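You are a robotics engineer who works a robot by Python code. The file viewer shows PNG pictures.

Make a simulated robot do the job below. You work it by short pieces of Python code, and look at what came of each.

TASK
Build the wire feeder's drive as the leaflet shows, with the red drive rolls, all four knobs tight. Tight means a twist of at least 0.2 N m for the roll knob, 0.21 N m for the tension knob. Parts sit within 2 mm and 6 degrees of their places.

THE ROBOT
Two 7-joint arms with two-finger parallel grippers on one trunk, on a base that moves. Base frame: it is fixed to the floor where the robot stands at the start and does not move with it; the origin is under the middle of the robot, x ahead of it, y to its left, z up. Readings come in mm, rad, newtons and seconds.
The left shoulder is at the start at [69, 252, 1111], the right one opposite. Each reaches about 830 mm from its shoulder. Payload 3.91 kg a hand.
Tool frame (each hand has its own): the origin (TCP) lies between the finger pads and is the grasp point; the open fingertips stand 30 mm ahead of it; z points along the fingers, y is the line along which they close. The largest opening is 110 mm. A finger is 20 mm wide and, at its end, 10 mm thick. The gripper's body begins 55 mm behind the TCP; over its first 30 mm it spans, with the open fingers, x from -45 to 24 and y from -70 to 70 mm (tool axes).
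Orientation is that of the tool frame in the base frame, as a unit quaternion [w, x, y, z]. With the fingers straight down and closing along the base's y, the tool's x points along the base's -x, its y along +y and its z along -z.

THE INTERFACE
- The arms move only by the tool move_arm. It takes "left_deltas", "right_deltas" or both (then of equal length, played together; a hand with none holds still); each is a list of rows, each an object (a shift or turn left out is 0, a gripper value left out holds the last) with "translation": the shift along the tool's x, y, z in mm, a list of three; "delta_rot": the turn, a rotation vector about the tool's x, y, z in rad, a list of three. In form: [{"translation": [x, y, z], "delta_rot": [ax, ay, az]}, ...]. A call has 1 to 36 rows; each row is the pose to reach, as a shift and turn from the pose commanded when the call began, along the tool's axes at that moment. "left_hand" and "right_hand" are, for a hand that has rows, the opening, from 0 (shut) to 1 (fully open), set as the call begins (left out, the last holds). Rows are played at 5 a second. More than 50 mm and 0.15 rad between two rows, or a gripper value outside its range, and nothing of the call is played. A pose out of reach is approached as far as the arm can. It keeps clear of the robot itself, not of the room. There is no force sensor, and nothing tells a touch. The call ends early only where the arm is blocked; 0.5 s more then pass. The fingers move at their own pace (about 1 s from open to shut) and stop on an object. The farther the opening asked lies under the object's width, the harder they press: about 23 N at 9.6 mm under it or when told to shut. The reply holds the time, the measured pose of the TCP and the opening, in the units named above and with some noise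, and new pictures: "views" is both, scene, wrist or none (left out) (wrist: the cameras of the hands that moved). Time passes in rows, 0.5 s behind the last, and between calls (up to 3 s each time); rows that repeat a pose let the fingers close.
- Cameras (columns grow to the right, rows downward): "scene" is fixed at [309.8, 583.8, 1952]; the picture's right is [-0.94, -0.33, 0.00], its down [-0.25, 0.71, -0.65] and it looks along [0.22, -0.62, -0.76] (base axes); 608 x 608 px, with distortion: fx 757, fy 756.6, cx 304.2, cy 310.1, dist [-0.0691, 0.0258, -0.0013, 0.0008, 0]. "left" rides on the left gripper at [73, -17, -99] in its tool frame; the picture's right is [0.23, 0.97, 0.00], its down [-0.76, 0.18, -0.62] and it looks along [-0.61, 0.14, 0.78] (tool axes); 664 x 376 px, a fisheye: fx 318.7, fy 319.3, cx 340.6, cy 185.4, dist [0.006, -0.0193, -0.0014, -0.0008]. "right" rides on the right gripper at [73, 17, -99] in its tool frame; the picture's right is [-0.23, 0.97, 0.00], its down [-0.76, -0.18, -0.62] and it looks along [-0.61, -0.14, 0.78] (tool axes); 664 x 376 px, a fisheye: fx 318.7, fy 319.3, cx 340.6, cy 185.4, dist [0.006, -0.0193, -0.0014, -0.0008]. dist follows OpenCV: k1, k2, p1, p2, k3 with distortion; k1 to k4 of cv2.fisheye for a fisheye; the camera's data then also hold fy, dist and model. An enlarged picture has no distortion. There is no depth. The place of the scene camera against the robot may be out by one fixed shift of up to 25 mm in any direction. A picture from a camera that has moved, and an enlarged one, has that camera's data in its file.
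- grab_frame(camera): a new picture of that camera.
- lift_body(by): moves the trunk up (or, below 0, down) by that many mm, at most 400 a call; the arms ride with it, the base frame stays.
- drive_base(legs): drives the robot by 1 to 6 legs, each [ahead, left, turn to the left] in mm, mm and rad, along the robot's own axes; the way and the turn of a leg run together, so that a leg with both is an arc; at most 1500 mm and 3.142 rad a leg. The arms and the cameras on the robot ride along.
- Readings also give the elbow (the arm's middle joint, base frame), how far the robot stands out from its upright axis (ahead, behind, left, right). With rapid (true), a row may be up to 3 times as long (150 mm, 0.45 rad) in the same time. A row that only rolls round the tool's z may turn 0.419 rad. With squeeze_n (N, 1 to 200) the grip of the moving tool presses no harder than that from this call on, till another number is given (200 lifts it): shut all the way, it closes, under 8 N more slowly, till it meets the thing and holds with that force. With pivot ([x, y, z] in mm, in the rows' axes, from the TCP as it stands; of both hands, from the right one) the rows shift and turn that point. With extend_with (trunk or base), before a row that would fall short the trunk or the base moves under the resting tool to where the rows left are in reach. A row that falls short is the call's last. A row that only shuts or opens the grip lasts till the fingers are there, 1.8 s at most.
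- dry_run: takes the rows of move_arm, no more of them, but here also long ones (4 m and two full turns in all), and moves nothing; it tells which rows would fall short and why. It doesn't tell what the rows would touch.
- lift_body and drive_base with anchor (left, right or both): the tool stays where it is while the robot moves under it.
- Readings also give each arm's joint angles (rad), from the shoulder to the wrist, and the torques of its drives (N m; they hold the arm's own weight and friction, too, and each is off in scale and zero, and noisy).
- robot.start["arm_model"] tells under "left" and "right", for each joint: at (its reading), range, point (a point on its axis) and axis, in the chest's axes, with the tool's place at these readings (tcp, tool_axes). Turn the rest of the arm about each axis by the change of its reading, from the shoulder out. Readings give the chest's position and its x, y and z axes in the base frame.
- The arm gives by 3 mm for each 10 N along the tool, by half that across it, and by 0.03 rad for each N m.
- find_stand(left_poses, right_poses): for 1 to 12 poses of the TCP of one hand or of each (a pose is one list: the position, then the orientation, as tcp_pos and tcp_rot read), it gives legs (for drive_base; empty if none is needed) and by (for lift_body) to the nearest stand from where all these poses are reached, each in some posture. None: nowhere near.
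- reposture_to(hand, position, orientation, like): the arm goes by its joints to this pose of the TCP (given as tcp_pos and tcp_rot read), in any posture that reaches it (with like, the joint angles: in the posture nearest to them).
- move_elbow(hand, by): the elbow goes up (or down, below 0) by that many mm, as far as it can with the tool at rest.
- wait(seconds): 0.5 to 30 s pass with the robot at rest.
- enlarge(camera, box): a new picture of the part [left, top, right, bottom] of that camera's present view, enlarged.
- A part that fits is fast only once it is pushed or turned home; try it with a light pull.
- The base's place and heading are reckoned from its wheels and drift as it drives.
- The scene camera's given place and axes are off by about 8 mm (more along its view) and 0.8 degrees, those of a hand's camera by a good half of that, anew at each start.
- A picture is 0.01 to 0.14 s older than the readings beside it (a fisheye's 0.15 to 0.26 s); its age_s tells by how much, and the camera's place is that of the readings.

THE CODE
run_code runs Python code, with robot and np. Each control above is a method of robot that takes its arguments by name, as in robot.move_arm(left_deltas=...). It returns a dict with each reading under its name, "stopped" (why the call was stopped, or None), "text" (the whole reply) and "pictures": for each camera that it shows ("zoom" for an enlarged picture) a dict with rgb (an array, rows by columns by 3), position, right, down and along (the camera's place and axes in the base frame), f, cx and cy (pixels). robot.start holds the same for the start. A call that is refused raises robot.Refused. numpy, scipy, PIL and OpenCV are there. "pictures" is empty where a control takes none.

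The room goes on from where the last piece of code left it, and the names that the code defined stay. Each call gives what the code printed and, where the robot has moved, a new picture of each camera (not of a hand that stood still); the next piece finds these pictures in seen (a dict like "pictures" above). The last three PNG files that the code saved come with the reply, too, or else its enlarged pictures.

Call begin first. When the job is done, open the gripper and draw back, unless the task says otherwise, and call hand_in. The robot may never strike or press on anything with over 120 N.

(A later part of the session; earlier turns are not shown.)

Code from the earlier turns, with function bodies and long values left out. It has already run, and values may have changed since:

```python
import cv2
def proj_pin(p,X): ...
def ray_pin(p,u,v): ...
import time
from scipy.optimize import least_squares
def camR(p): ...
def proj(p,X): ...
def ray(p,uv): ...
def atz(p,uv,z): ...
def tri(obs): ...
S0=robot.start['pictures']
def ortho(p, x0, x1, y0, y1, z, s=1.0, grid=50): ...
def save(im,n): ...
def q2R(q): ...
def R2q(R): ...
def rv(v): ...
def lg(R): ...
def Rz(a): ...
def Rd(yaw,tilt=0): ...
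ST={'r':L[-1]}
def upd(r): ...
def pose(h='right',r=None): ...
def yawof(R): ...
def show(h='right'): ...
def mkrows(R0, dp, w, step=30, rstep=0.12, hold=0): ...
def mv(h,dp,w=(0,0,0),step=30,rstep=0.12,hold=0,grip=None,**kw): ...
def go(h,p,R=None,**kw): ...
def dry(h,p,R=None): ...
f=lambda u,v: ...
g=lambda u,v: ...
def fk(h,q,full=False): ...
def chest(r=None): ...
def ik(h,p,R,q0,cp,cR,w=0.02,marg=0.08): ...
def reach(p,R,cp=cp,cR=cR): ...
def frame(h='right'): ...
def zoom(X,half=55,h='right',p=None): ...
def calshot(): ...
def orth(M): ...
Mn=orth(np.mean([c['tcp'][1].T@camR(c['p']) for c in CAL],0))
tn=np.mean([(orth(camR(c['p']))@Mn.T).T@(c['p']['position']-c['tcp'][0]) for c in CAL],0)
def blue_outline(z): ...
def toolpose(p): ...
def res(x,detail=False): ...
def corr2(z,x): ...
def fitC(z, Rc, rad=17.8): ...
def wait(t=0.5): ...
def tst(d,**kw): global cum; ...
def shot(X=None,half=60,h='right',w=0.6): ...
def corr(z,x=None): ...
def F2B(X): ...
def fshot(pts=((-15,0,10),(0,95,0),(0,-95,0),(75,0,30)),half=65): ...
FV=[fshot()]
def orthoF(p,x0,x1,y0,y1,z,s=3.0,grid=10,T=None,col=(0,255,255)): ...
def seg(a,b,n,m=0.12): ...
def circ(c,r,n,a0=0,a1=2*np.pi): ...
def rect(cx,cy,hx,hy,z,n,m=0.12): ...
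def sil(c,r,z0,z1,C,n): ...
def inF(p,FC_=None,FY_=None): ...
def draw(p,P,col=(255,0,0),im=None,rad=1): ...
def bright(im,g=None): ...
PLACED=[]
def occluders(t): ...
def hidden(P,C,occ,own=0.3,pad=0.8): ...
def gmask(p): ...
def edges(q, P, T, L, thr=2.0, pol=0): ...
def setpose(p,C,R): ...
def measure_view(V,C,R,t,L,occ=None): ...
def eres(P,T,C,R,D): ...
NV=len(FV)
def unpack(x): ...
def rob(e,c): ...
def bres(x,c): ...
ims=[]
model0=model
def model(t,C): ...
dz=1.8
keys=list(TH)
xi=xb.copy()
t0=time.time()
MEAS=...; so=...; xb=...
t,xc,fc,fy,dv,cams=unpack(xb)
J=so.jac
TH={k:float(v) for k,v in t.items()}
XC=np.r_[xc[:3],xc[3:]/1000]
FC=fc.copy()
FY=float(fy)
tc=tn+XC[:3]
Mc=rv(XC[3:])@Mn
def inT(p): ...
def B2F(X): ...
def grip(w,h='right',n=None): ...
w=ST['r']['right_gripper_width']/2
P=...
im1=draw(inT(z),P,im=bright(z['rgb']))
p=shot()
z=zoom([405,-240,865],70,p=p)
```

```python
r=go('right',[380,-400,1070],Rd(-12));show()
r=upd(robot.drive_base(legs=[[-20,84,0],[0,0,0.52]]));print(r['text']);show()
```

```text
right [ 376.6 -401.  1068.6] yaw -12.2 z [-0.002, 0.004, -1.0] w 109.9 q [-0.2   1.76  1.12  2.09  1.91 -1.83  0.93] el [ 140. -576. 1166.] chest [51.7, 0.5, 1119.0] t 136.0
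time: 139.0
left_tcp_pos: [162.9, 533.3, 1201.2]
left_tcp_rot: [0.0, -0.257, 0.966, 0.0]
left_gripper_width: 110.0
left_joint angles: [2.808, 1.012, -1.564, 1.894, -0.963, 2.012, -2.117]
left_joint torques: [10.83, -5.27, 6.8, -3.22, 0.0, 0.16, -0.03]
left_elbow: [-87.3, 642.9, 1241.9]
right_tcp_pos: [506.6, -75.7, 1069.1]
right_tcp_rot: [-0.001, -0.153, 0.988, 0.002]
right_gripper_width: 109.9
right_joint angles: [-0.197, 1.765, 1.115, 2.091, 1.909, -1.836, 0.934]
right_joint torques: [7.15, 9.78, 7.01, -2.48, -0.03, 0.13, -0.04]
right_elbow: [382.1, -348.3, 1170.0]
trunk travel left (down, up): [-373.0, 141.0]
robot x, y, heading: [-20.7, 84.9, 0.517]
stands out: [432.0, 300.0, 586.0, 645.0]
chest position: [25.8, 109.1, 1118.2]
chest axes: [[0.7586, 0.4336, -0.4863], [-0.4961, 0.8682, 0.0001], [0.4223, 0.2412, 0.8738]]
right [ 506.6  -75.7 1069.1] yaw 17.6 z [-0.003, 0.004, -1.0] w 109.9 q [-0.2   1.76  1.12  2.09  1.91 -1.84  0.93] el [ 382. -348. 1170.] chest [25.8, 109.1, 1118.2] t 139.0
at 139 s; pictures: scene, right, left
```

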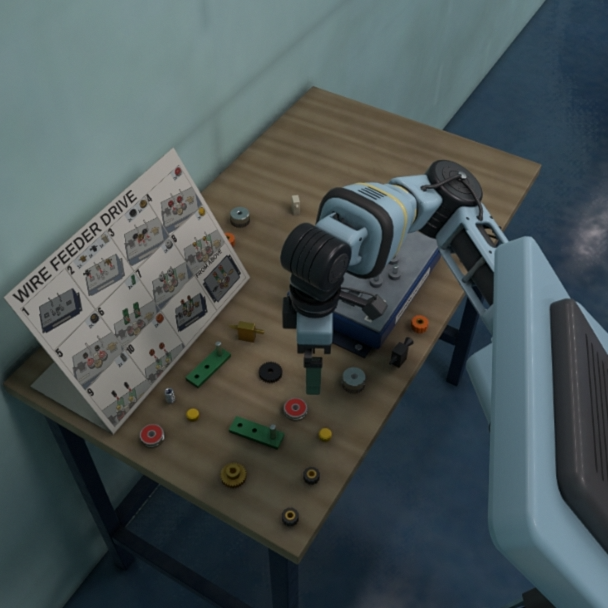

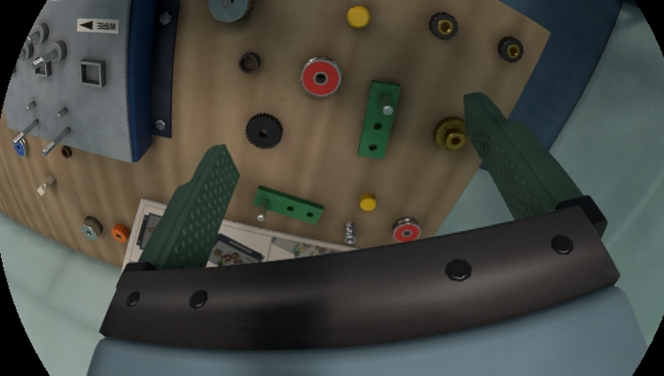

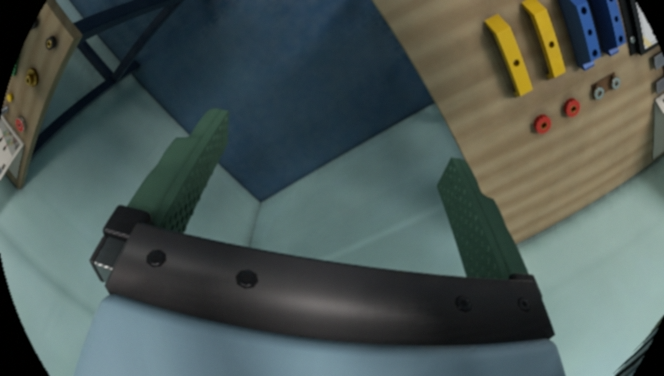

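```python
def coarse(V,C,R,span=12,yaws=(-1.2,-0.8,-0.4,0,0.4,0.8,1.2),occ=None):
    p=V[0];p.setdefault('gm',gmask(p))
    g=cv2.GaussianBlur(p['rgb'].astype(np.float32).mean(2),(0,0),1.3)
    gx=cv2.Sobel(g,cv2.CV_32F,1,0)/8;gy=cv2.Sobel(g,cv2.CV_32F,0,1)/8;gx[p['gm']]=0;gy[p['gm']]=0
    P,T=model(TH,C);k=~hidden(P,C,occluders(TH)+(occ or []));P=P[k];T=T[k]
    f0=setpose(p,C,R);uv=proj(f0,P);tt=proj(f0,P+0.1*T)-uv;tt/=np.linalg.norm(tt,axis=1,keepdims=True)
    ds=np.array([(a,b,0) for a in np.arange(-span,span+.1,1.) for b in np.arange(-span,span+.1,1.)]);best=(-1,)
    for yw in yaws:
        Q=P@Rz(np.radians(yw)).T
        uv=proj(f0,Q[None]+ds[:,None]).astype(np.float32)
        a=cv2.remap(gx,uv[...,0],uv[...,1],cv2.INTER_LINEAR);b=cv2.remap(gy,uv[...,0],uv[...,1],cv2.INTER_LINEAR)
        sc=np.minimum(np.abs(-a*tt[:,1]+b*tt[:,0]),5).sum(1);i=sc.argmax()
        if sc[i]>best[0]: best=(sc[i],ds[i],yw)
    Ry_=Rz(np.radians(best[2]))
    return Ry_.T@(C-best[1]),Ry_.T@R
def refine(V,C,R,occ=None,Ls=((1.4,0.4),(0.7,0.2),(0.4,0.1)),sp=1.0,syaw=1.5):
    x=np.zeros(6);pt0=C-R@Mc.T@tc
    def cam(x):
        R2=rv(x[3:]/1000)@R;return pt0+x[:3]+R2@Mc.T@tc,R2
    for L_,c_ in Ls:
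        C2,R2=cam(x);I,D,J=measure_view(V,C2,R2,TH,L_,occ);P,T=model(TH,C2);P=P[I];T=T[I]
        wt=np.where(J==0,0.5,1)*np.where(I<120,0.6,1)
        f=lambda x:np.r_[wt*rob(eres(P,T,*cam(x),D),c_)/0.25,x[:3]/sp,x[3:]/[1.0,1.0,syaw]]
        so=least_squares(f,x);x=so.x
    C2,R2=cam(x);e=eres(P,T,C2,R2,D)
    sd=np.sqrt(np.diag(np.linalg.inv(so.jac.T@so.jac)))
    return C2,R2,dict(n=int((np.abs(e)<0.15).sum()),N=len(e),med=round(float(np.median(np.abs(e))),3),sd=np.round(sd[:3],2),x=x)
def loc(pts,half=65,occ=None,big=False,w=0.6,V=None):
    global FC,FY
    if V is None:
        p=shot(w=w);V=[p]
        for X in pts: V.append(zoom(F2B(X),half,p=corr(p)))
    q=inF(corr(V[0]));C,R=q['position'],camR(q)
    occ=(occ or [])+PLACED
    if big: C,R=coarse(V,C,R,occ=occ)
    C,R,info=refine(V,C,R,occ,sp=3 if big else 1.0,syaw=10 if big else 1.5)
    Rt=R@Mc.T;pt=C-Rt@tc
    pb,Rb=corr(V[0])['tool']
    info.update(V=V,C=C,R=R,pt=pt,Rt=Rt)
    info['FY']=np.degrees(lg(Rb@Rt.T)[2])
    if big: FY=info['FY']
    info['FC']=pb-Rz(np.radians(FY))@pt
    if big: FC=info['FC']
    return info
def over(L,j,extra=None,rad=0.8):
    q=setpose(L['V'][j],L['C'],L['R']);P,T=model(TH,L['C'])
    im=draw(q,P[~hidden(P,L['C'],occluders(TH)+PLACED)],im=bright(q['rgb']),rad=rad)
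    if extra is not None: im=draw(q,extra,(0,255,0),im,rad)
    return im
def pl(L): print('loc tcpF',L['pt'],'n',L['n'],'/',L['N'],'med',L['med'],'sd',L['sd'],'FC',L['FC'],'FY %.2f'%L['FY'])
r=go('right',[470,-412,1020],Rd(-12));show()
PT4=[(-15,0,10),(0,90,8),(0,-90,8),(70,0,25)]
L=loc(PT4,big=True);pl(L)
LL=[L]
for p_,yw in (([450,-400,1000],-12),([480,-440,1020],50),([480,-380,1020],-70)):
    go('right',p_,Rd(yw));L=loc(PT4);pl(L);LL.append(L)
FY=np.mean([l['FY'] for l in LL]);FC=np.mean([l['FC'] for l in LL],0)
save(over(L,1),'a')
```

```text
right [ 468.9 -413.8 1022.3] yaw -12.2 z [-0.002, 0.002, -1.0] w 109.9 q [-0.88  1.02  1.8   1.79  1.56 -1.97  0.39] el [ 184. -434. 1094.] chest [25.3, 109.8, 1122.5] t 142.4
loc tcpF [-26.26   0.76 117.27] n 395 / 560 med 0.061 sd [0.09 0.08 0.1 ] FC [ 494.84 -419.7   904.78] FY -12.04
loc tcpF [-47.68   9.72  95.66] n 305 / 428 med 0.07 sd [0.09 0.08 0.11] FC [ 495.27 -419.31  903.69] FY -12.00
loc tcpF [-11.44 -21.98 116.33] n 434 / 540 med 0.041 sd [0.08 0.08 0.11] FC [ 494.62 -419.76  904.31] FY -12.04
loc tcpF [-22.65  34.41 114.04] n 398 / 488 med 0.058 sd [0.09 0.09 0.14] FC [ 495.04 -419.6   904.73] FY -11.95
at 152 s; pictures: scene, right, a.png
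```

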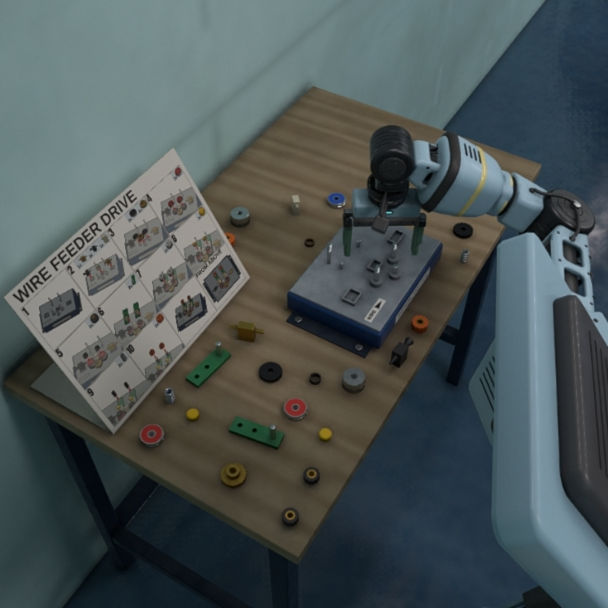

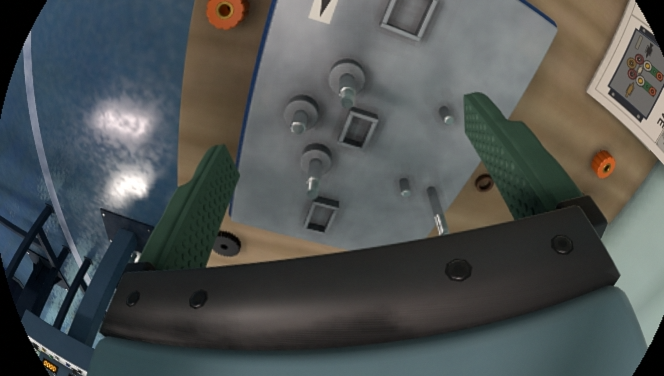

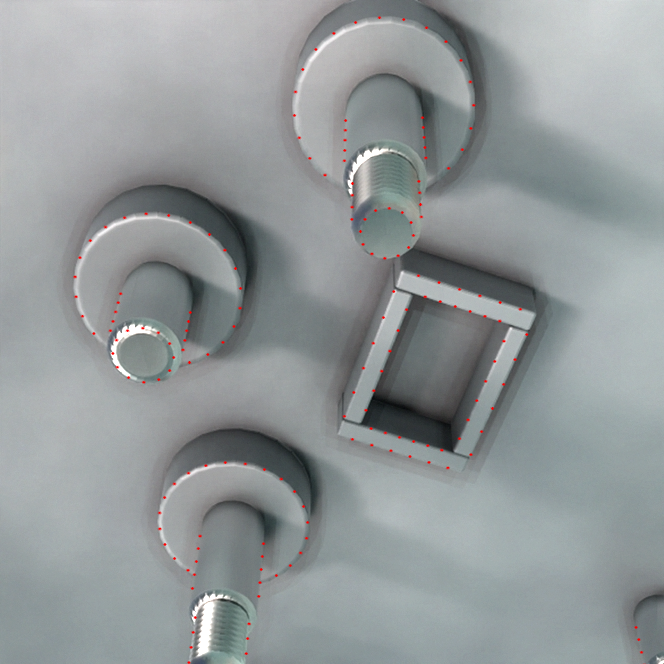

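```python
r=upd(robot.move_elbow(hand='right',by=80));show()
def look(X,yaw,dz=90,back=15,half=70):
    X=np.asarray(X,float);R=Rd(yaw)
    r=go('right',X+[0,0,dz]+back*R[:,0],R,rstep=0.14)
    p=corr(shot());return corr(zoom(X,half,p=p))
def boxE(x,hx,hy,C,bottom=True,n=10,Rb=None):
    # x: cx,cy,ztop,yaw(deg),height ; hx along local x, hy along local y (wire axis)
    R=Rz(np.radians(x[3])) if Rb is None else Rb;c=np.array(x[:3]);Cl=R.T@(C-c);h=x[4]
    E=rect(0,0,hx,hy,0,n)
    vis={(0,1):Cl[0]>hx,(0,-1):Cl[0]<-hx,(1,1):Cl[1]>hy,(1,-1):Cl[1]<-hy}
    lo=rect(0,0,hx,hy,-h,n)
    for e,k in zip(lo,[(1,-1),(0,1),(1,1),(0,-1)]):
        if vis[k] and bottom: E.append(e)
    for a in (1,-1):
        for b in (1,-1):
            if vis[(0,a)] or vis[(1,b)]: E.append(seg((a*hx,b*hy,0),(a*hx,b*hy,-h),n))
    return np.vstack([e[0] for e in E])@R.T+c,np.vstack([e[1] for e in E])@R.T
G=[look([405,-243,880],-12),look([405,-243,880],-105)];show()
save(np.hstack([bright(g['rgb']) for g in G]),'a')
```

```text
right [ 481.7 -381.7 1018.6] yaw -69.6 z [-0.003, -0.005, -1.0] w 109.9 q [-1.15  1.02  1.89  1.86  1.68 -1.8   1.5 ] el [ 188. -434. 1134.] chest [24.4, 108.3, 1124.4] t 152.8
right [ 409.5 -227.7  969.5] yaw -105.0 z [0.0, 0.0, -1.0] w 109.9 q [-0.89  1.03  1.62  2.43  1.67 -1.78  2.68] el [ 190. -431. 1090.] chest [24.1, 109.7, 1128.0] t 158.8
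at 159 s; pictures: scene, right, a.png
```

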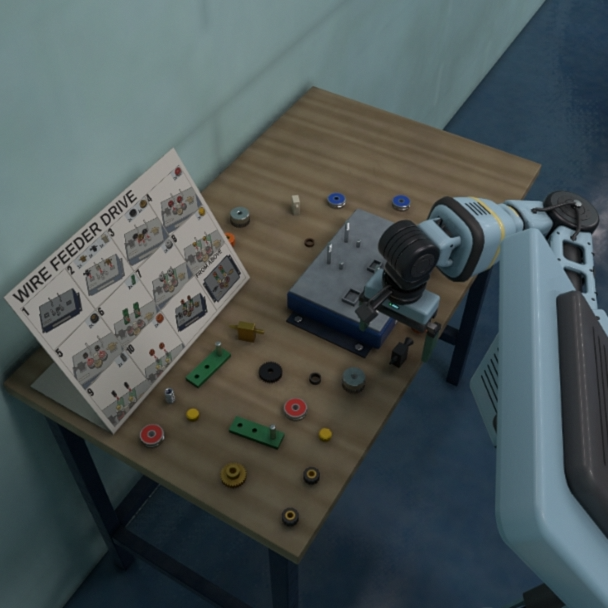

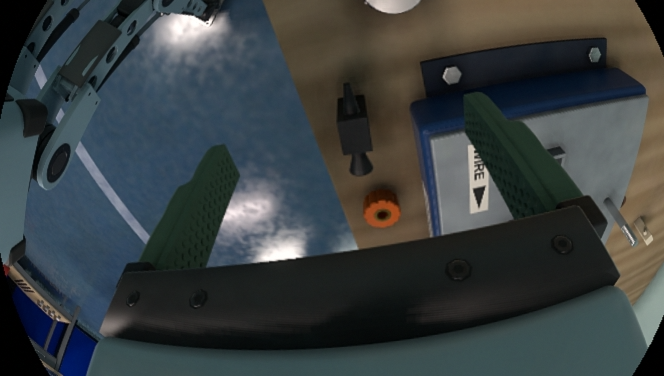

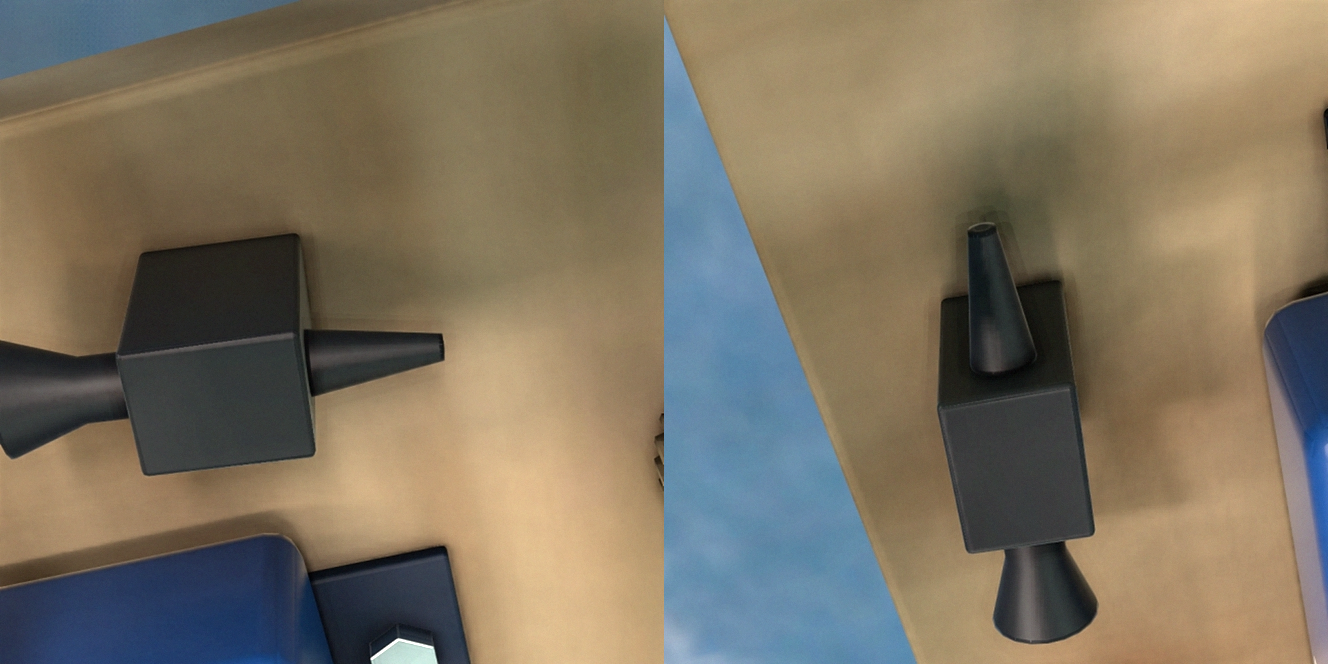

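```python
cs=np.array([tri([(G[0],a_),(G[1],b_)])[0] for a_,b_ in [((117,356),(304,554)),((297,332),(274,408)),((315,456),(410,385)),((143,476),(432,535))]]);print(cs)
def fitedges(views,fn,x0,sig,Ls=((1.5,0.4),(0.8,0.2),(0.4,0.1)),vsig=0.4,thr=1.0,mask=None):
    # fn(x,C)->P,T ; each view may shift by vsig
    n=len(x0);x0=np.array(x0,float);x=np.r_[x0,np.zeros(3*len(views))];sig=np.array(sig,float)
    for L_,c_ in Ls:
        M=[]
        for k,v in enumerate(views):
            C=v['position']+x[n+3*k:n+3*k+3];P,T=fn(x[:n],v['position'])
            q=setpose(v,C,camR(v));ok,D=edges(q,P,T,L_,thr);v['fl']=q['fl']
            if mask is not None: ok&=mask(P,C)
            M.append((ok,D[ok]))
        def f(x,raw=False):
            o=[]
            for k,(v,(ok,D)) in enumerate(zip(views,M)):
                P,T=fn(x[:n],v['position'])
                if len(P)!=len(ok): o.append(np.ones(len(D)));continue
                o.append(eres(P[ok],T[ok],v['position']+x[n+3*k:n+3*k+3],camR(v),D))
            e=np.concatenate(o)
            return e if raw else np.r_[rob(e,c_)/0.2,(x[:n]-x0)/sig,x[n:]/vsig]
        so=least_squares(f,x);x=so.x
    e=f(x,True);sd=np.sqrt(np.diag(np.linalg.inv(so.jac.T@so.jac)))[:n]
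    ims=[draw(setpose(v,v['position']+x[n+3*k:n+3*k+3],camR(v)),fn(x[:n],v['position'])[0],im=bright(v['rgb']),rad=0.9) for k,v in enumerate(views)]
    print('fit',x[:n],'sd',sd,'in %d/%d med %.3f'%((np.abs(e)<0.15).sum(),len(e),np.median(np.abs(e))),'shift',x[n:] if vsig>0.01 else '')
    return x[:n],ims
d=cs[2]+cs[3]-cs[0]-cs[1]
x,ims=fitedges(G,lambda x,C:boxE(x,x[5],x[6],C),np.r_[cs.mean(0),np.degrees(np.arctan2(d[1],d[0])),33,10,13],[2,2,2,3,3,1,1],Ls=((3,0.8),(1.5,0.4),(0.8,0.2),(0.4,0.1)))
save(np.hstack(ims),'a');INL=x
```

```text
[[ 388.95 -267.14  887.41]
 [ 396.59 -243.44  887.36]
 [ 414.92 -249.32  887.24]
 [ 407.29 -273.6   886.6 ]]
fit [ 401.87 -258.23  887.25  -18.15   37.09    9.66   12.65] sd [0.3  0.41 0.78 0.25 0.28 0.06 0.07] in 129/150 med 0.041 shift [-0.12  0.34 -0.14  0.13 -0.35  0.14]
at 159 s; pictures: a.png
```

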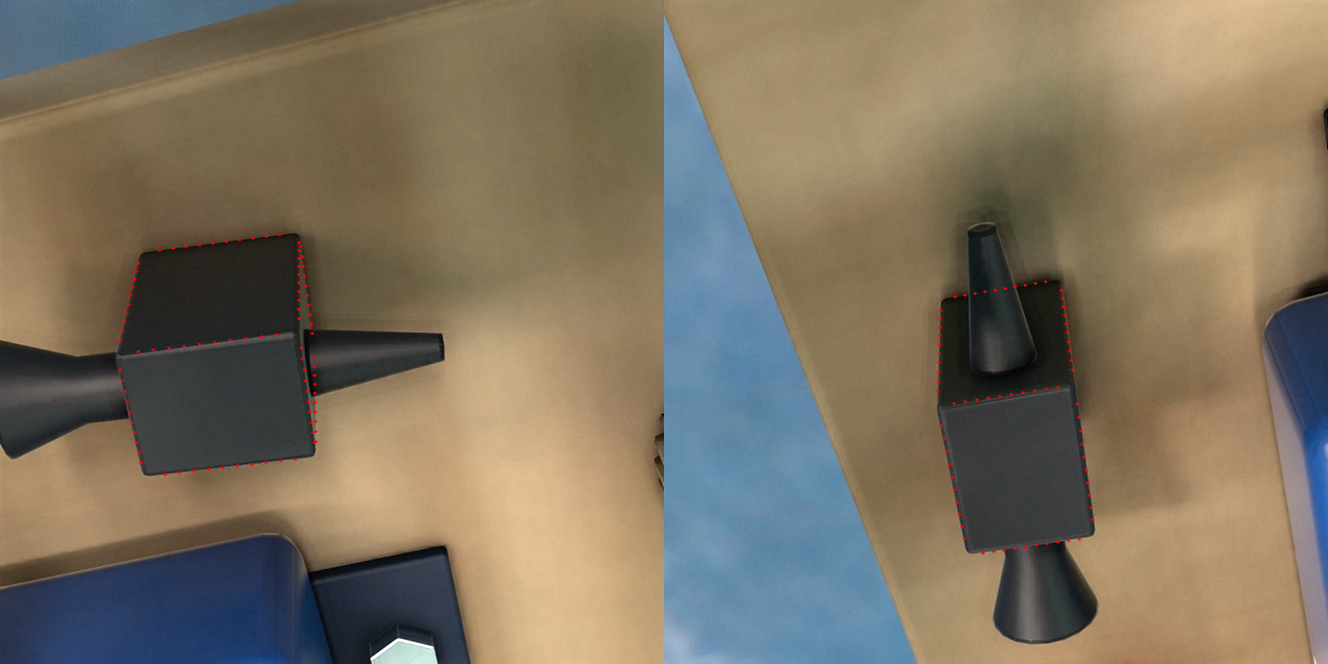

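```python
wait(0.5);CMD=list(pose())
def sync(g=0.35):
    p,R=pose();e=p-CMD[0];w=lg(R@CMD[1].T)
    if np.linalg.norm(e)>4 or np.linalg.norm(w)>0.015:
        print('resync',e,w*1000);g=1
    CMD[0]=CMD[0]+g*e;CMD[1]=rv(g*w)@CMD[1]
def rel(dp,w=(0,0,0),step=30,rstep=0.13,free=True,wt=0.5,**kw):
    dp=np.asarray(dp,float);w=np.asarray(w,float)
    n=int(np.ceil(max(np.linalg.norm(dp)/step,np.linalg.norm(w)/rstep,1e-6)/36))
    for i in range(n):
        r=upd(robot.move_arm(right_deltas=mkrows(CMD[1],dp/n,w/n,step,rstep),**kw))
        CMD[0]=CMD[0]+dp/n;CMD[1]=rv(w/n)@CMD[1]
        if r['stopped'] or 'short' in r['text']:
            print([l for l in r['text'].split('\n') if 'short' in l or 'block' in l]);wait(0.6);sync(1);return False
    if wt: wait(wt)
    if free: sync()
    return True
def turn_for(R):
    # rotation vector to R, the way round that keeps joint 7 in range
    w=lg(R@CMD[1].T);q7=ST['r']['right_joint angles'][6]
    if abs(w[2])>1.2 and abs(q7-w[2])>2.95 and abs(q7-w[2]+np.sign(w[2])*2*np.pi)<abs(q7-w[2]):
        return w*(1-2*np.pi/np.linalg.norm(w))
    return w
def to(p,yaw=None,tilt=0,**kw):
    w=np.zeros(3) if yaw is None else turn_for(Rd(yaw,tilt))
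    ok=rel(np.asarray(p,float)-CMD[0],w,**kw)
    if ok and yaw is not None and np.linalg.norm(lg(Rd(yaw,tilt)@CMD[1].T))>0.004: ok=rel(np.asarray(p,float)-CMD[0],lg(Rd(yaw,tilt)@CMD[1].T),**kw)
    return ok
def look(X,yaw,dz=90,back=15,half=70):
    X=np.asarray(X,float);to(X+[0,0,dz]+back*Rd(yaw)[:,0],yaw)
    p=corr(shot(w=0));return corr(zoom(X,half,p=p))
def here(X,half=70,w=0):
    p=corr(shot(w=w));return corr(zoom(X,half,p=p))
yw=INL[3]-90
to([INL[0],INL[1],945],yw);print(grip(38));show()
to([INL[0],INL[1],925],yw,step=8);show()
g=here([INL[0],INL[1],875],80)
x,ims=fitedges([g],lambda x,C:boxE(x,INL[5],INL[6],C),INL[:5],[1,1,0.5,1,0.01],vsig=0.001)
print('in tool',g['tool'][1].T@(x[:3]-g['tool'][0]))
save(ims[0],'a')
```

```text
37.4
right [ 401.6 -257.7  947.3] yaw -108.2 z [-0.003, 0.0, -1.0] w 37.4 q [-0.9   0.92  1.55  2.41  1.59 -1.74  2.6 ] el [ 151. -435. 1086.] chest [24.1, 109.7, 1128.0] t 162.1
right [ 401.4 -259.2  925.6] yaw -108.2 z [-0.003, -0.002, -1.0] w 37.4 q [-0.89  0.91  1.48  2.41  1.53 -1.69  2.59] el [ 150. -434. 1078.] chest [24.3, 108.9, 1125.5] t 163.7
fit [ 402.06 -257.69  887.19  -18.07   37.09] sd [0.31 0.26 0.49 0.97 0.01] in 2/2 med 0.010 shift 
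in tool [ 1.59  0.65 37.79]
at 164 s; pictures: scene, right, a.png
```

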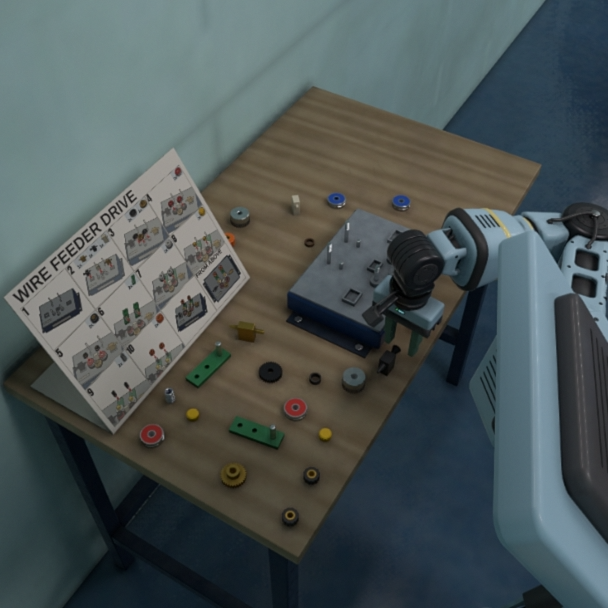

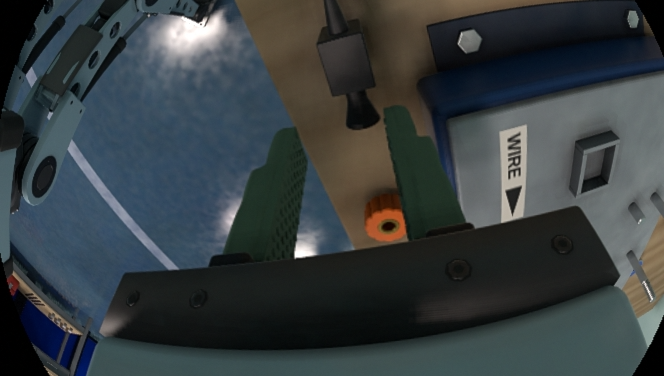

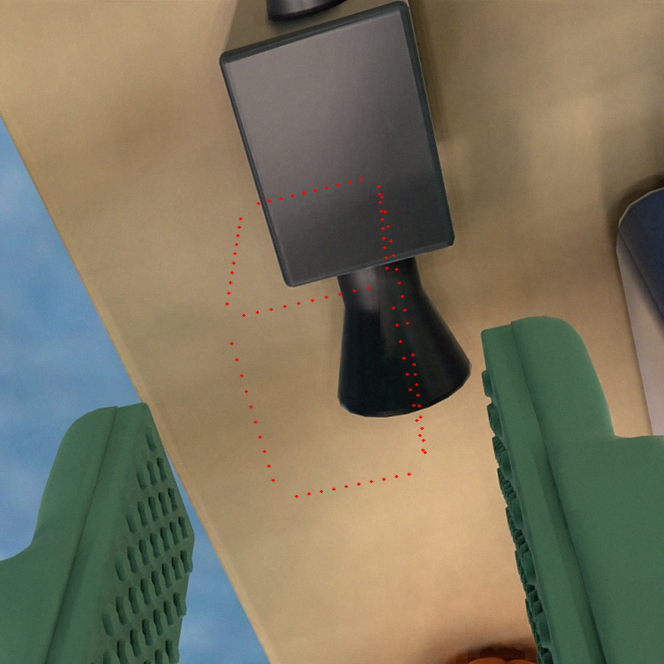

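```python
c=atz(g,[(221,57),(407,0),(455,245),(288,287)],887.2);print(c,c.mean(0))
to([INL[0],INL[1],960],yw,step=10)
c0=c.mean(0)
g=look(c0-[0,0,10],yw,dz=80,back=15,half=75);show()
d=c[1]+c[2]-c[0]-c[3]
x,ims=fitedges([g],lambda x,C:boxE(x,INL[5],INL[6],C),np.r_[c0,np.degrees(np.arctan2(d[1],d[0])),INL[4]],[2,2,0.5,3,0.01],vsig=0.001,Ls=((2.5,0.8),(1.5,0.4),(0.8,0.2),(0.4,0.1)))
sc=frame('scene')
save(np.hstack([ims[0][:608],cv2.resize(np.hstack([S0['scene']['rgb'][150:550,130:330]//2+sc['rgb'][150:550,130:330]//2,sc['rgb'][150:550,330:480]]),(532,608))]),'a')
```

```text
[[ 412.39 -219.13  887.2 ]
 [ 430.96 -224.34  887.2 ]
 [ 423.7  -248.7   887.2 ]
 [ 405.22 -243.19  887.2 ]] [ 418.07 -233.84  887.2 ]
right [ 421.9 -219.   955.4] yaw -108.1 z [-0.003, 0.0, -1.0] w 37.4 q [-0.86  1.08  1.55  2.41  1.63 -1.76  2.76] el [ 205. -433. 1086.] chest [24.3, 108.8, 1125.5] t 166.7
fit [ 418.52 -232.55  887.05  -16.31   37.09] sd [0.08 0.16 0.35 0.22 0.01] in 61/79 med 0.035 shift
at 167 s; pictures: scene, right, a.png
```

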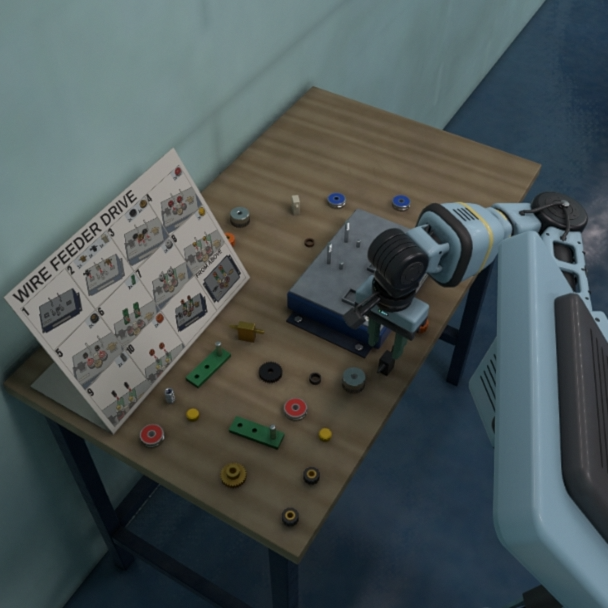

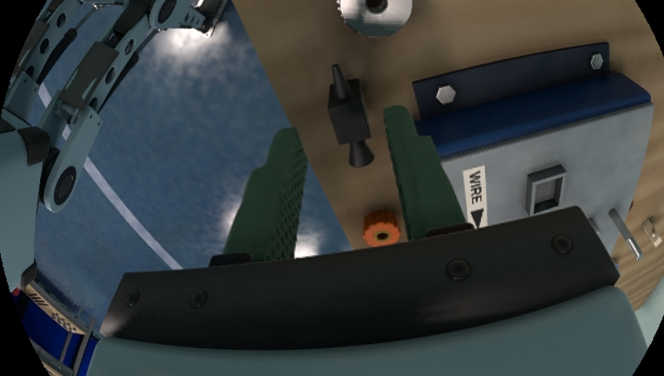

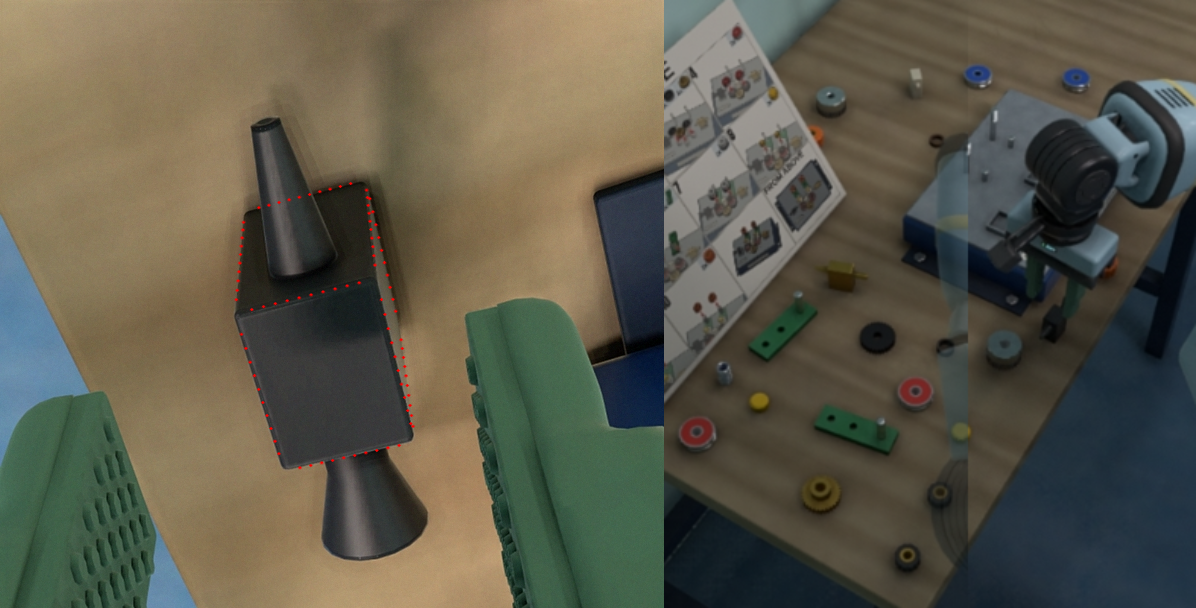

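```python
INL[:5]=x;yw=INL[3]-90
def okfit(): return LASTFIT
to([INL[0],INL[1],925],yw,step=10)
g=here([INL[0],INL[1],875],80)
x,ims=fitedges([g],lambda x,C:boxE(x,INL[5],INL[6],C),INL[:5],[1,1,0.5,1,0.01],vsig=0.001)
e=g['tool'][1].T@(x[:3]-g['tool'][0]);print('in tool',e)
to([x[0],x[1],899],x[3]-90,step=5);show()
g=here([INL[0],INL[1],875],90)
x,ims2=fitedges([g],lambda x,C:boxE(x,INL[5],INL[6],C),x,[1,1,0.5,1,0.01],vsig=0.001)
e=g['tool'][1].T@(x[:3]-g['tool'][0]);print('in tool',e,yawof(g['tool'][1])-x[3])
save(ims2[0],'a')
```

```text
fit [ 417.48 -233.1   887.37  -16.32   37.09] sd [0.06 0.13 0.27 0.19 0.01] in 63/84 med 0.053 shift 
in tool [-0.16  0.71 37.1 ]
right [ 418.9 -233.5  899.2] yaw -106.4 z [0.002, -0.003, -1.0] w 37.4 q [-0.79  1.    1.29  2.4   1.43 -1.66  2.65] el [ 182. -430. 1066.] chest [23.3, 107.6, 1129.4] t 170.5
fit [ 418.05 -233.63  886.99  -16.49   37.09] sd [0.06 0.12 0.24 0.16 0.01] in 60/83 med 0.040 shift 
in tool [-0.3  -0.69 12.59] -89.93145533603176
at 170 s; pictures: scene, right, a.png
```

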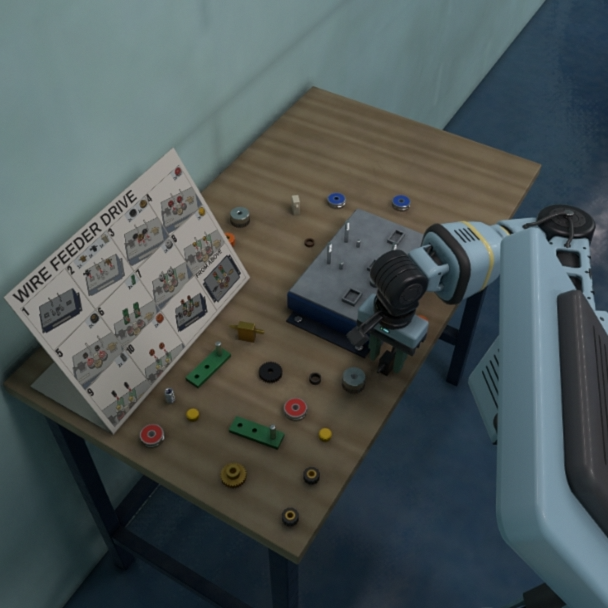

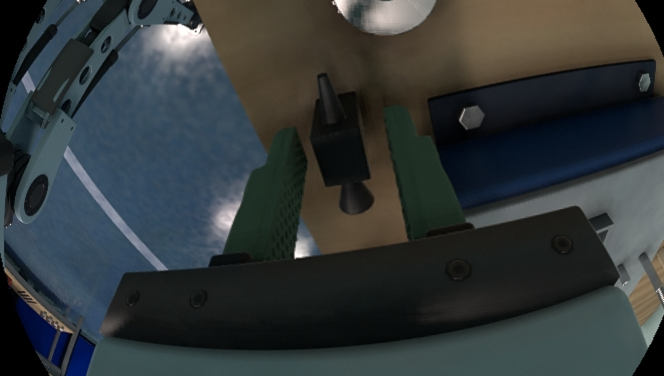

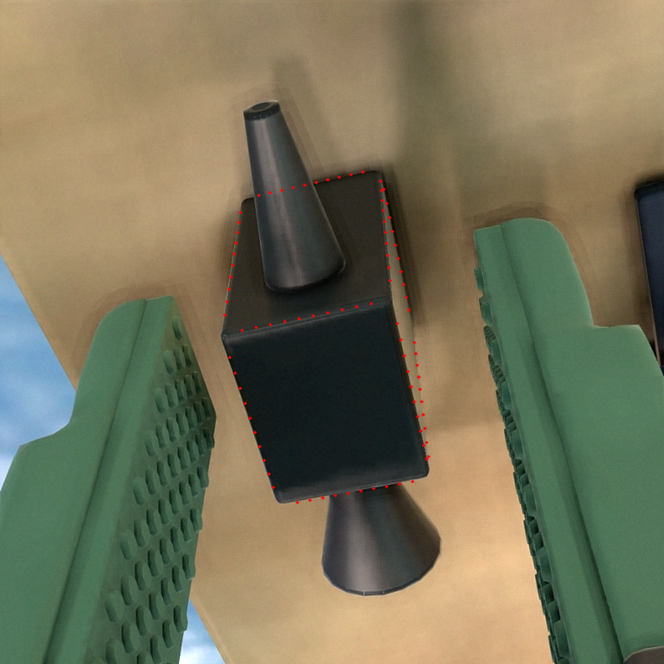

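```python
print(grip(0,n=200))
def heldview(zt=25,half=80):
    p=shot(w=0);pt,Rt=corr(p)['tool'];return inT(zoom(pt+Rt@[0,0,zt],half,p=corr(p)))
TF=np.diag([1.,-1,-1])  # tool axes -> upright axes (x same, y and z flipped)
def inU(p): return setpose(p,TF@tc,TF@Mc)
h0=inU(heldview())
xh,im0=fitedges([h0],lambda x,C:boxE(x,INL[5],INL[6],C),[-0.3,0,-12.6,90,INL[4]],[1,1,0.3,1,0.01],vsig=0.001)
to(CMD[0]+[0,0,25],step=8);to([CMD[0][0],CMD[0][1],1010],step=20)
tg=F2B([0,TH['Ly'],0])
to([tg[0],tg[1],1010],FY);to([tg[0],tg[1],1010],FY+90);show()
to([tg[0],tg[1],FC[2]+TH['hp']+49.7+15],FY+90,step=15);show()
h1=inU(heldview(30))
xh,im1=fitedges([h1],lambda x,C:boxE(x,INL[5],INL[6],C),xh,[1,1,0.3,1,0.01],vsig=0.001)
save(np.hstack([im0[0],im1[0]]),'a')
```

```text
18.7
fit [ -0.7    0.57 -12.87  85.84  37.09] sd [0.15 0.05 0.22 0.22 0.01] in 42/78 med 0.125 shift 
right [ 514.  -332.  1010.3] yaw 78.0 z [-0.002, -0.001, -1.0] w 18.7 q [-0.74  1.18  1.59  1.88  1.55 -1.94 -0.92] el [ 241. -426. 1091.] chest [22.9, 107.5, 1133.7] t 182.7
right [ 513.5 -330.9  978.7] yaw 78.2 z [-0.001, 0.002, -1.0] w 18.7 q [-0.74  1.15  1.5   1.9   1.52 -1.84 -0.94] el [ 233. -429. 1084.] chest [23.0, 107.4, 1133.7] t 184.2
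fit [ -0.55   0.58 -12.97  85.39  37.09] sd [0.15 0.05 0.23 0.19 0.01] in 36/76 med 0.178 shift
at 184 s; pictures: scene, right, a.png
```

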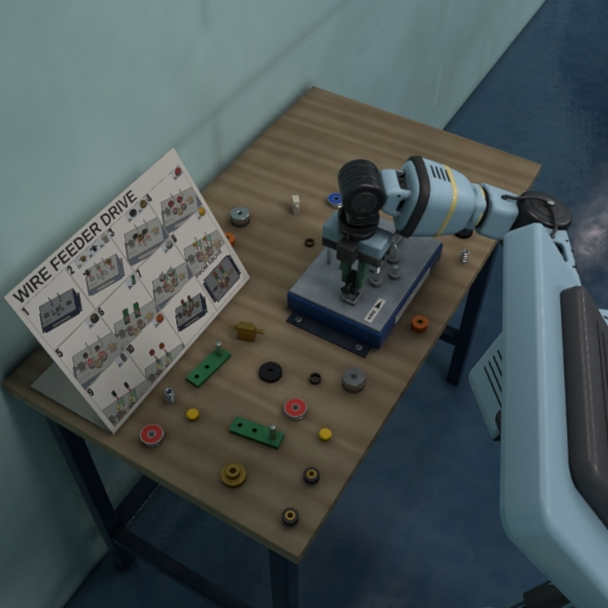

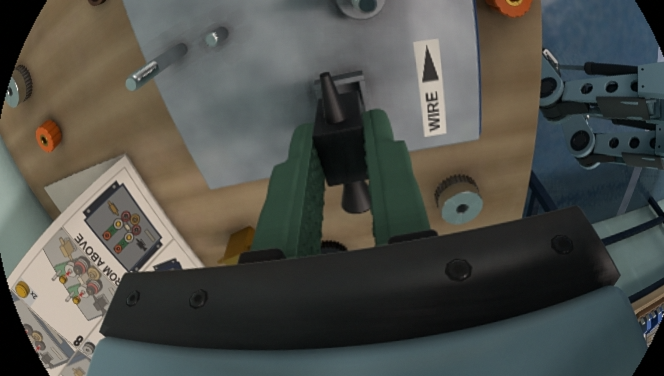

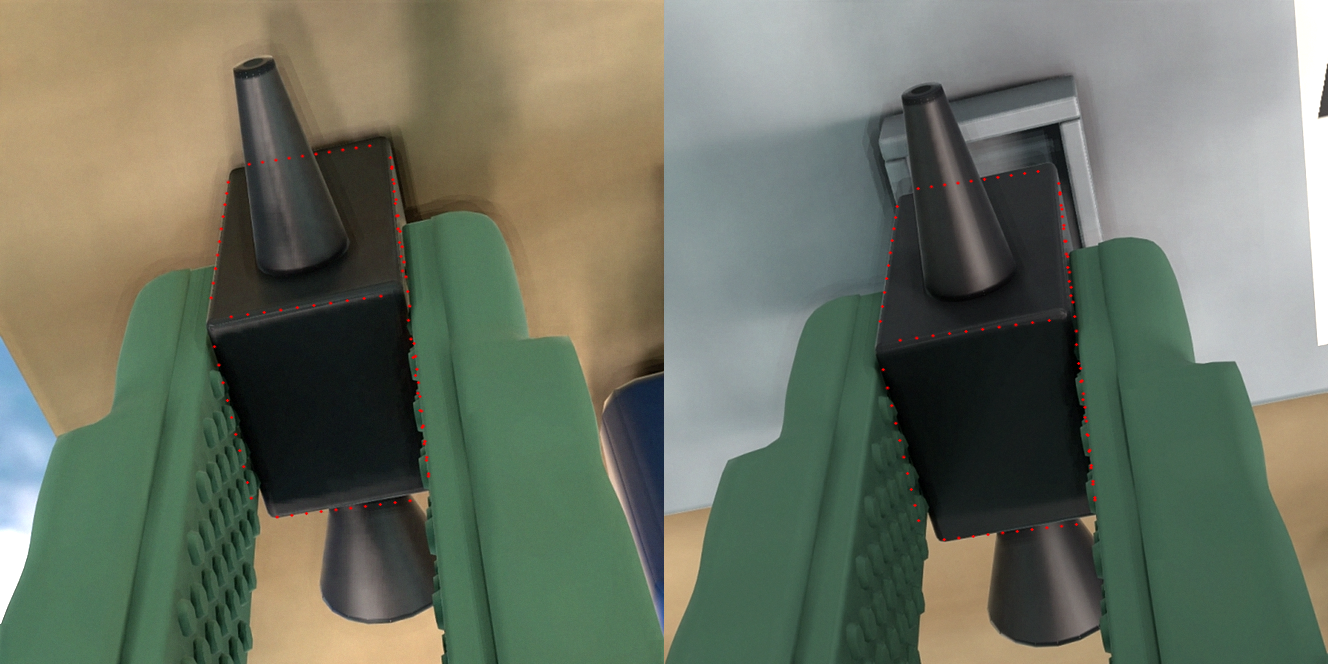

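```python
def nofinger(P,C,w=None):
    # upright tool axes: fingers at |y|>w/2, z>-30.5, |x|<11
    w=(ST['r']['right_gripper_width'] if w is None else w)/2-0.9
    ts=np.linspace(0,0.5,60)[None,:,None];Q=P[:,None]+ts*(C-P)[:,None]
    hw=np.where(Q[...,2]>-16,15.5,11.3)
    return ~((np.abs(Q[...,1])>w)&(np.abs(Q[...,1])<w+16)&(Q[...,2]>-31)&(np.abs(Q[...,0])<hw)).any(1)
def heldbox(h,dims,x0,sig=(1,1,0.25,0.3,0.01,0.7,0.4),noz=6.5):
    def fn(x,C): return boxE(x,dims[0],dims[1],C,n=20,Rb=rv([np.radians(x[6]),np.radians(x[5]),0])@Rz(np.radians(x[3])))
    def mk(P,C):
        return nofinger(P,C)&~((P[:,2]<x0[2]-x0[4]+1)&(P[:,1]>-noz+2)&(P[:,1]<noz))
    x,ims=fitedges([h],fn,x0,sig,vsig=0.001,mask=mk,Ls=((1.0,0.3),(0.6,0.15),(0.35,0.1)))
    Rb=rv([np.radians(x[6]),np.radians(x[5]),0])
    bot=x[:3]+Rb@[0,0,-x[4]]
    print('bottom centre (upright tool)',bot)
    return x,bot,ims[0]
xh,bot,im=heldbox(h1,INL[5:7],[-0.3,0,-12.6,90,INL[4],0,0])
def heldocc(r_,ztop,zbot):
    c=B2F(CMD[0]);return [(c[0],c[1],r_,c[2]+zbot,c[2]+ztop)]
PTL=[(0,80,8),(-50,90,0),(65,35,15),(-20,35,10)]
L=loc(PTL,occ=heldocc(17,-12,-50));pl(L)
print('bottom in F',L['pt']+L['Rt']@TF@bot,'yaw',yawof(L['Rt']),'z',L['Rt'][:,2]*1000)
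save(np.hstack([im,over(L,1)]),'a')
```

```text
fit [ -0.55  -0.29 -12.85  90.02  37.09  -1.32  -0.16] sd [0.1  0.09 0.17 0.24 0.01 0.15 0.17] in 64/81 med 0.032 shift 
bottom centre (upright tool) [  0.3   -0.39 -49.93]
loc tcpF [ 0.47 89.57 73.73] n 173 / 297 med 0.088 sd [0.07 0.07 0.13] FC [ 495.52 -418.9   904.86] FY -12.12
bottom in F [ 0.06 89.24 23.8 ] yaw 90.3276428121848 z [   -0.31    -0.54 -1000.  ]
at 185 s; pictures: scene, a.png
```

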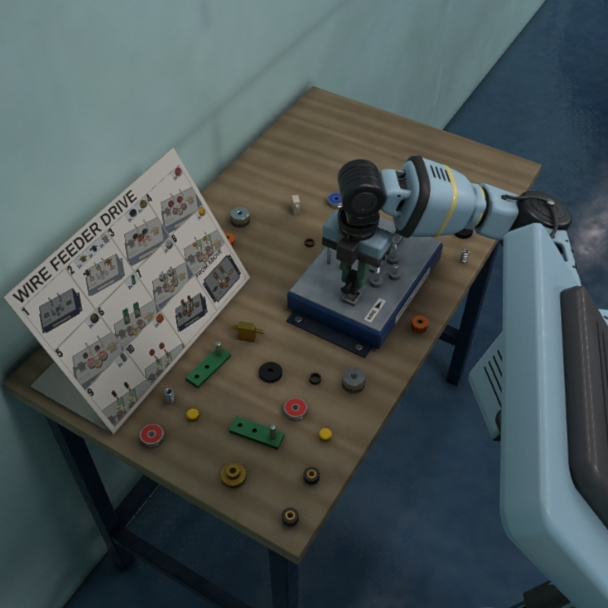

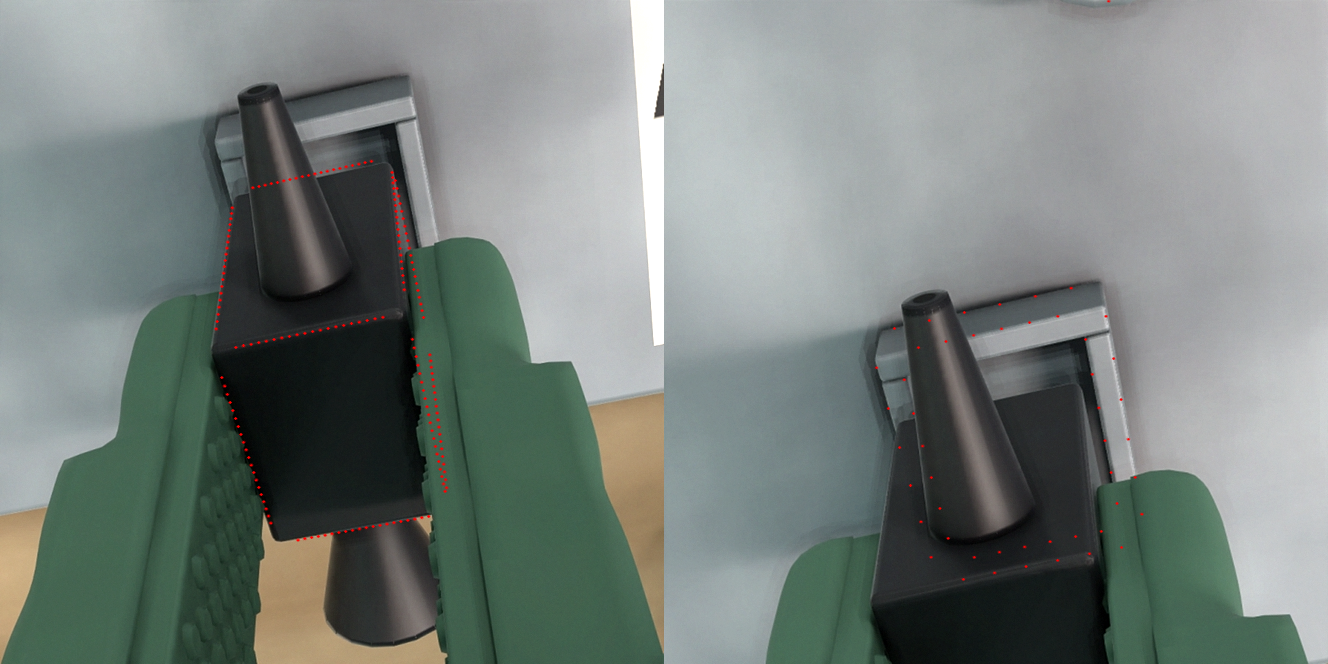

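```python
def pocketE(x,C):
    E=rect(x[0],x[1],x[2],x[3],x[4],10)+rect(x[0],x[1],x[2]-x[5],x[3]-x[5],x[4],10)
    return np.vstack([e[0] for e in E]),np.vstack([e[1] for e in E])
for y0,hx,hy in ((91.4,13.17,16.12),(-91.3,11.16,18.1),(0,10.18,14.12)):
    vs=[]
    for V,(C,R) in zip(FV,cams):
        for z in V[1:]:
            q=setpose(z,C,R);uv=proj(q,np.array([0,y0,8.7]))
            if np.all(np.abs(uv-332)<120) and not V[0]['gm'][tuple(np.clip(np.round(proj(setpose(V[0],C,R),np.array([0,y0,8.7])))[::-1].astype(int),0,[375,663]))]: vs.append(q)
    x,ims=fitedges(vs,pocketE,[0,y0,hx,hy,8.74,2.69],[1,1,1,1,1,1],vsig=0.002,Ls=((1.0,0.3),(0.5,0.1)))
    if y0>50: PKL=x;ii=ims
TH['Ly']=PKL[1];TH['Lx_']=PKL[2];TH['Ly_']=PKL[3]
L=loc(PTL,occ=heldocc(17,-12,-50),V=L['V']);pl(L)
print('bottom in F',L['pt']+L['Rt']@TF@bot)
save(np.hstack([ii[0],over(L,1)]),'a')
```

```text
fit [-0.03 91.34 13.15 16.08  8.86  2.66] sd [0.02 0.02 0.02 0.02 0.04 0.03] in 628/700 med 0.047 shift 
fit [  0.   -91.34  11.2   18.14   8.64   2.76] sd [0.02 0.03 0.02 0.02 0.04 0.02] in 846/855 med 0.028 shift 
fit [ 0.01  0.   10.17 14.12  8.77  2.69] sd [0.02 0.01 0.02 0.02 0.03 0.02] in 978/1040 med 0.037 shift 
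loc tcpF [ 0.48 89.54 73.75] n 158 / 283 med 0.085 sd [0.07 0.08 0.13] FC [ 495.51 -418.86  904.84] FY -12.11
bottom in F [ 0.07 89.2  23.83]
at 185 s; pictures: a.png
```

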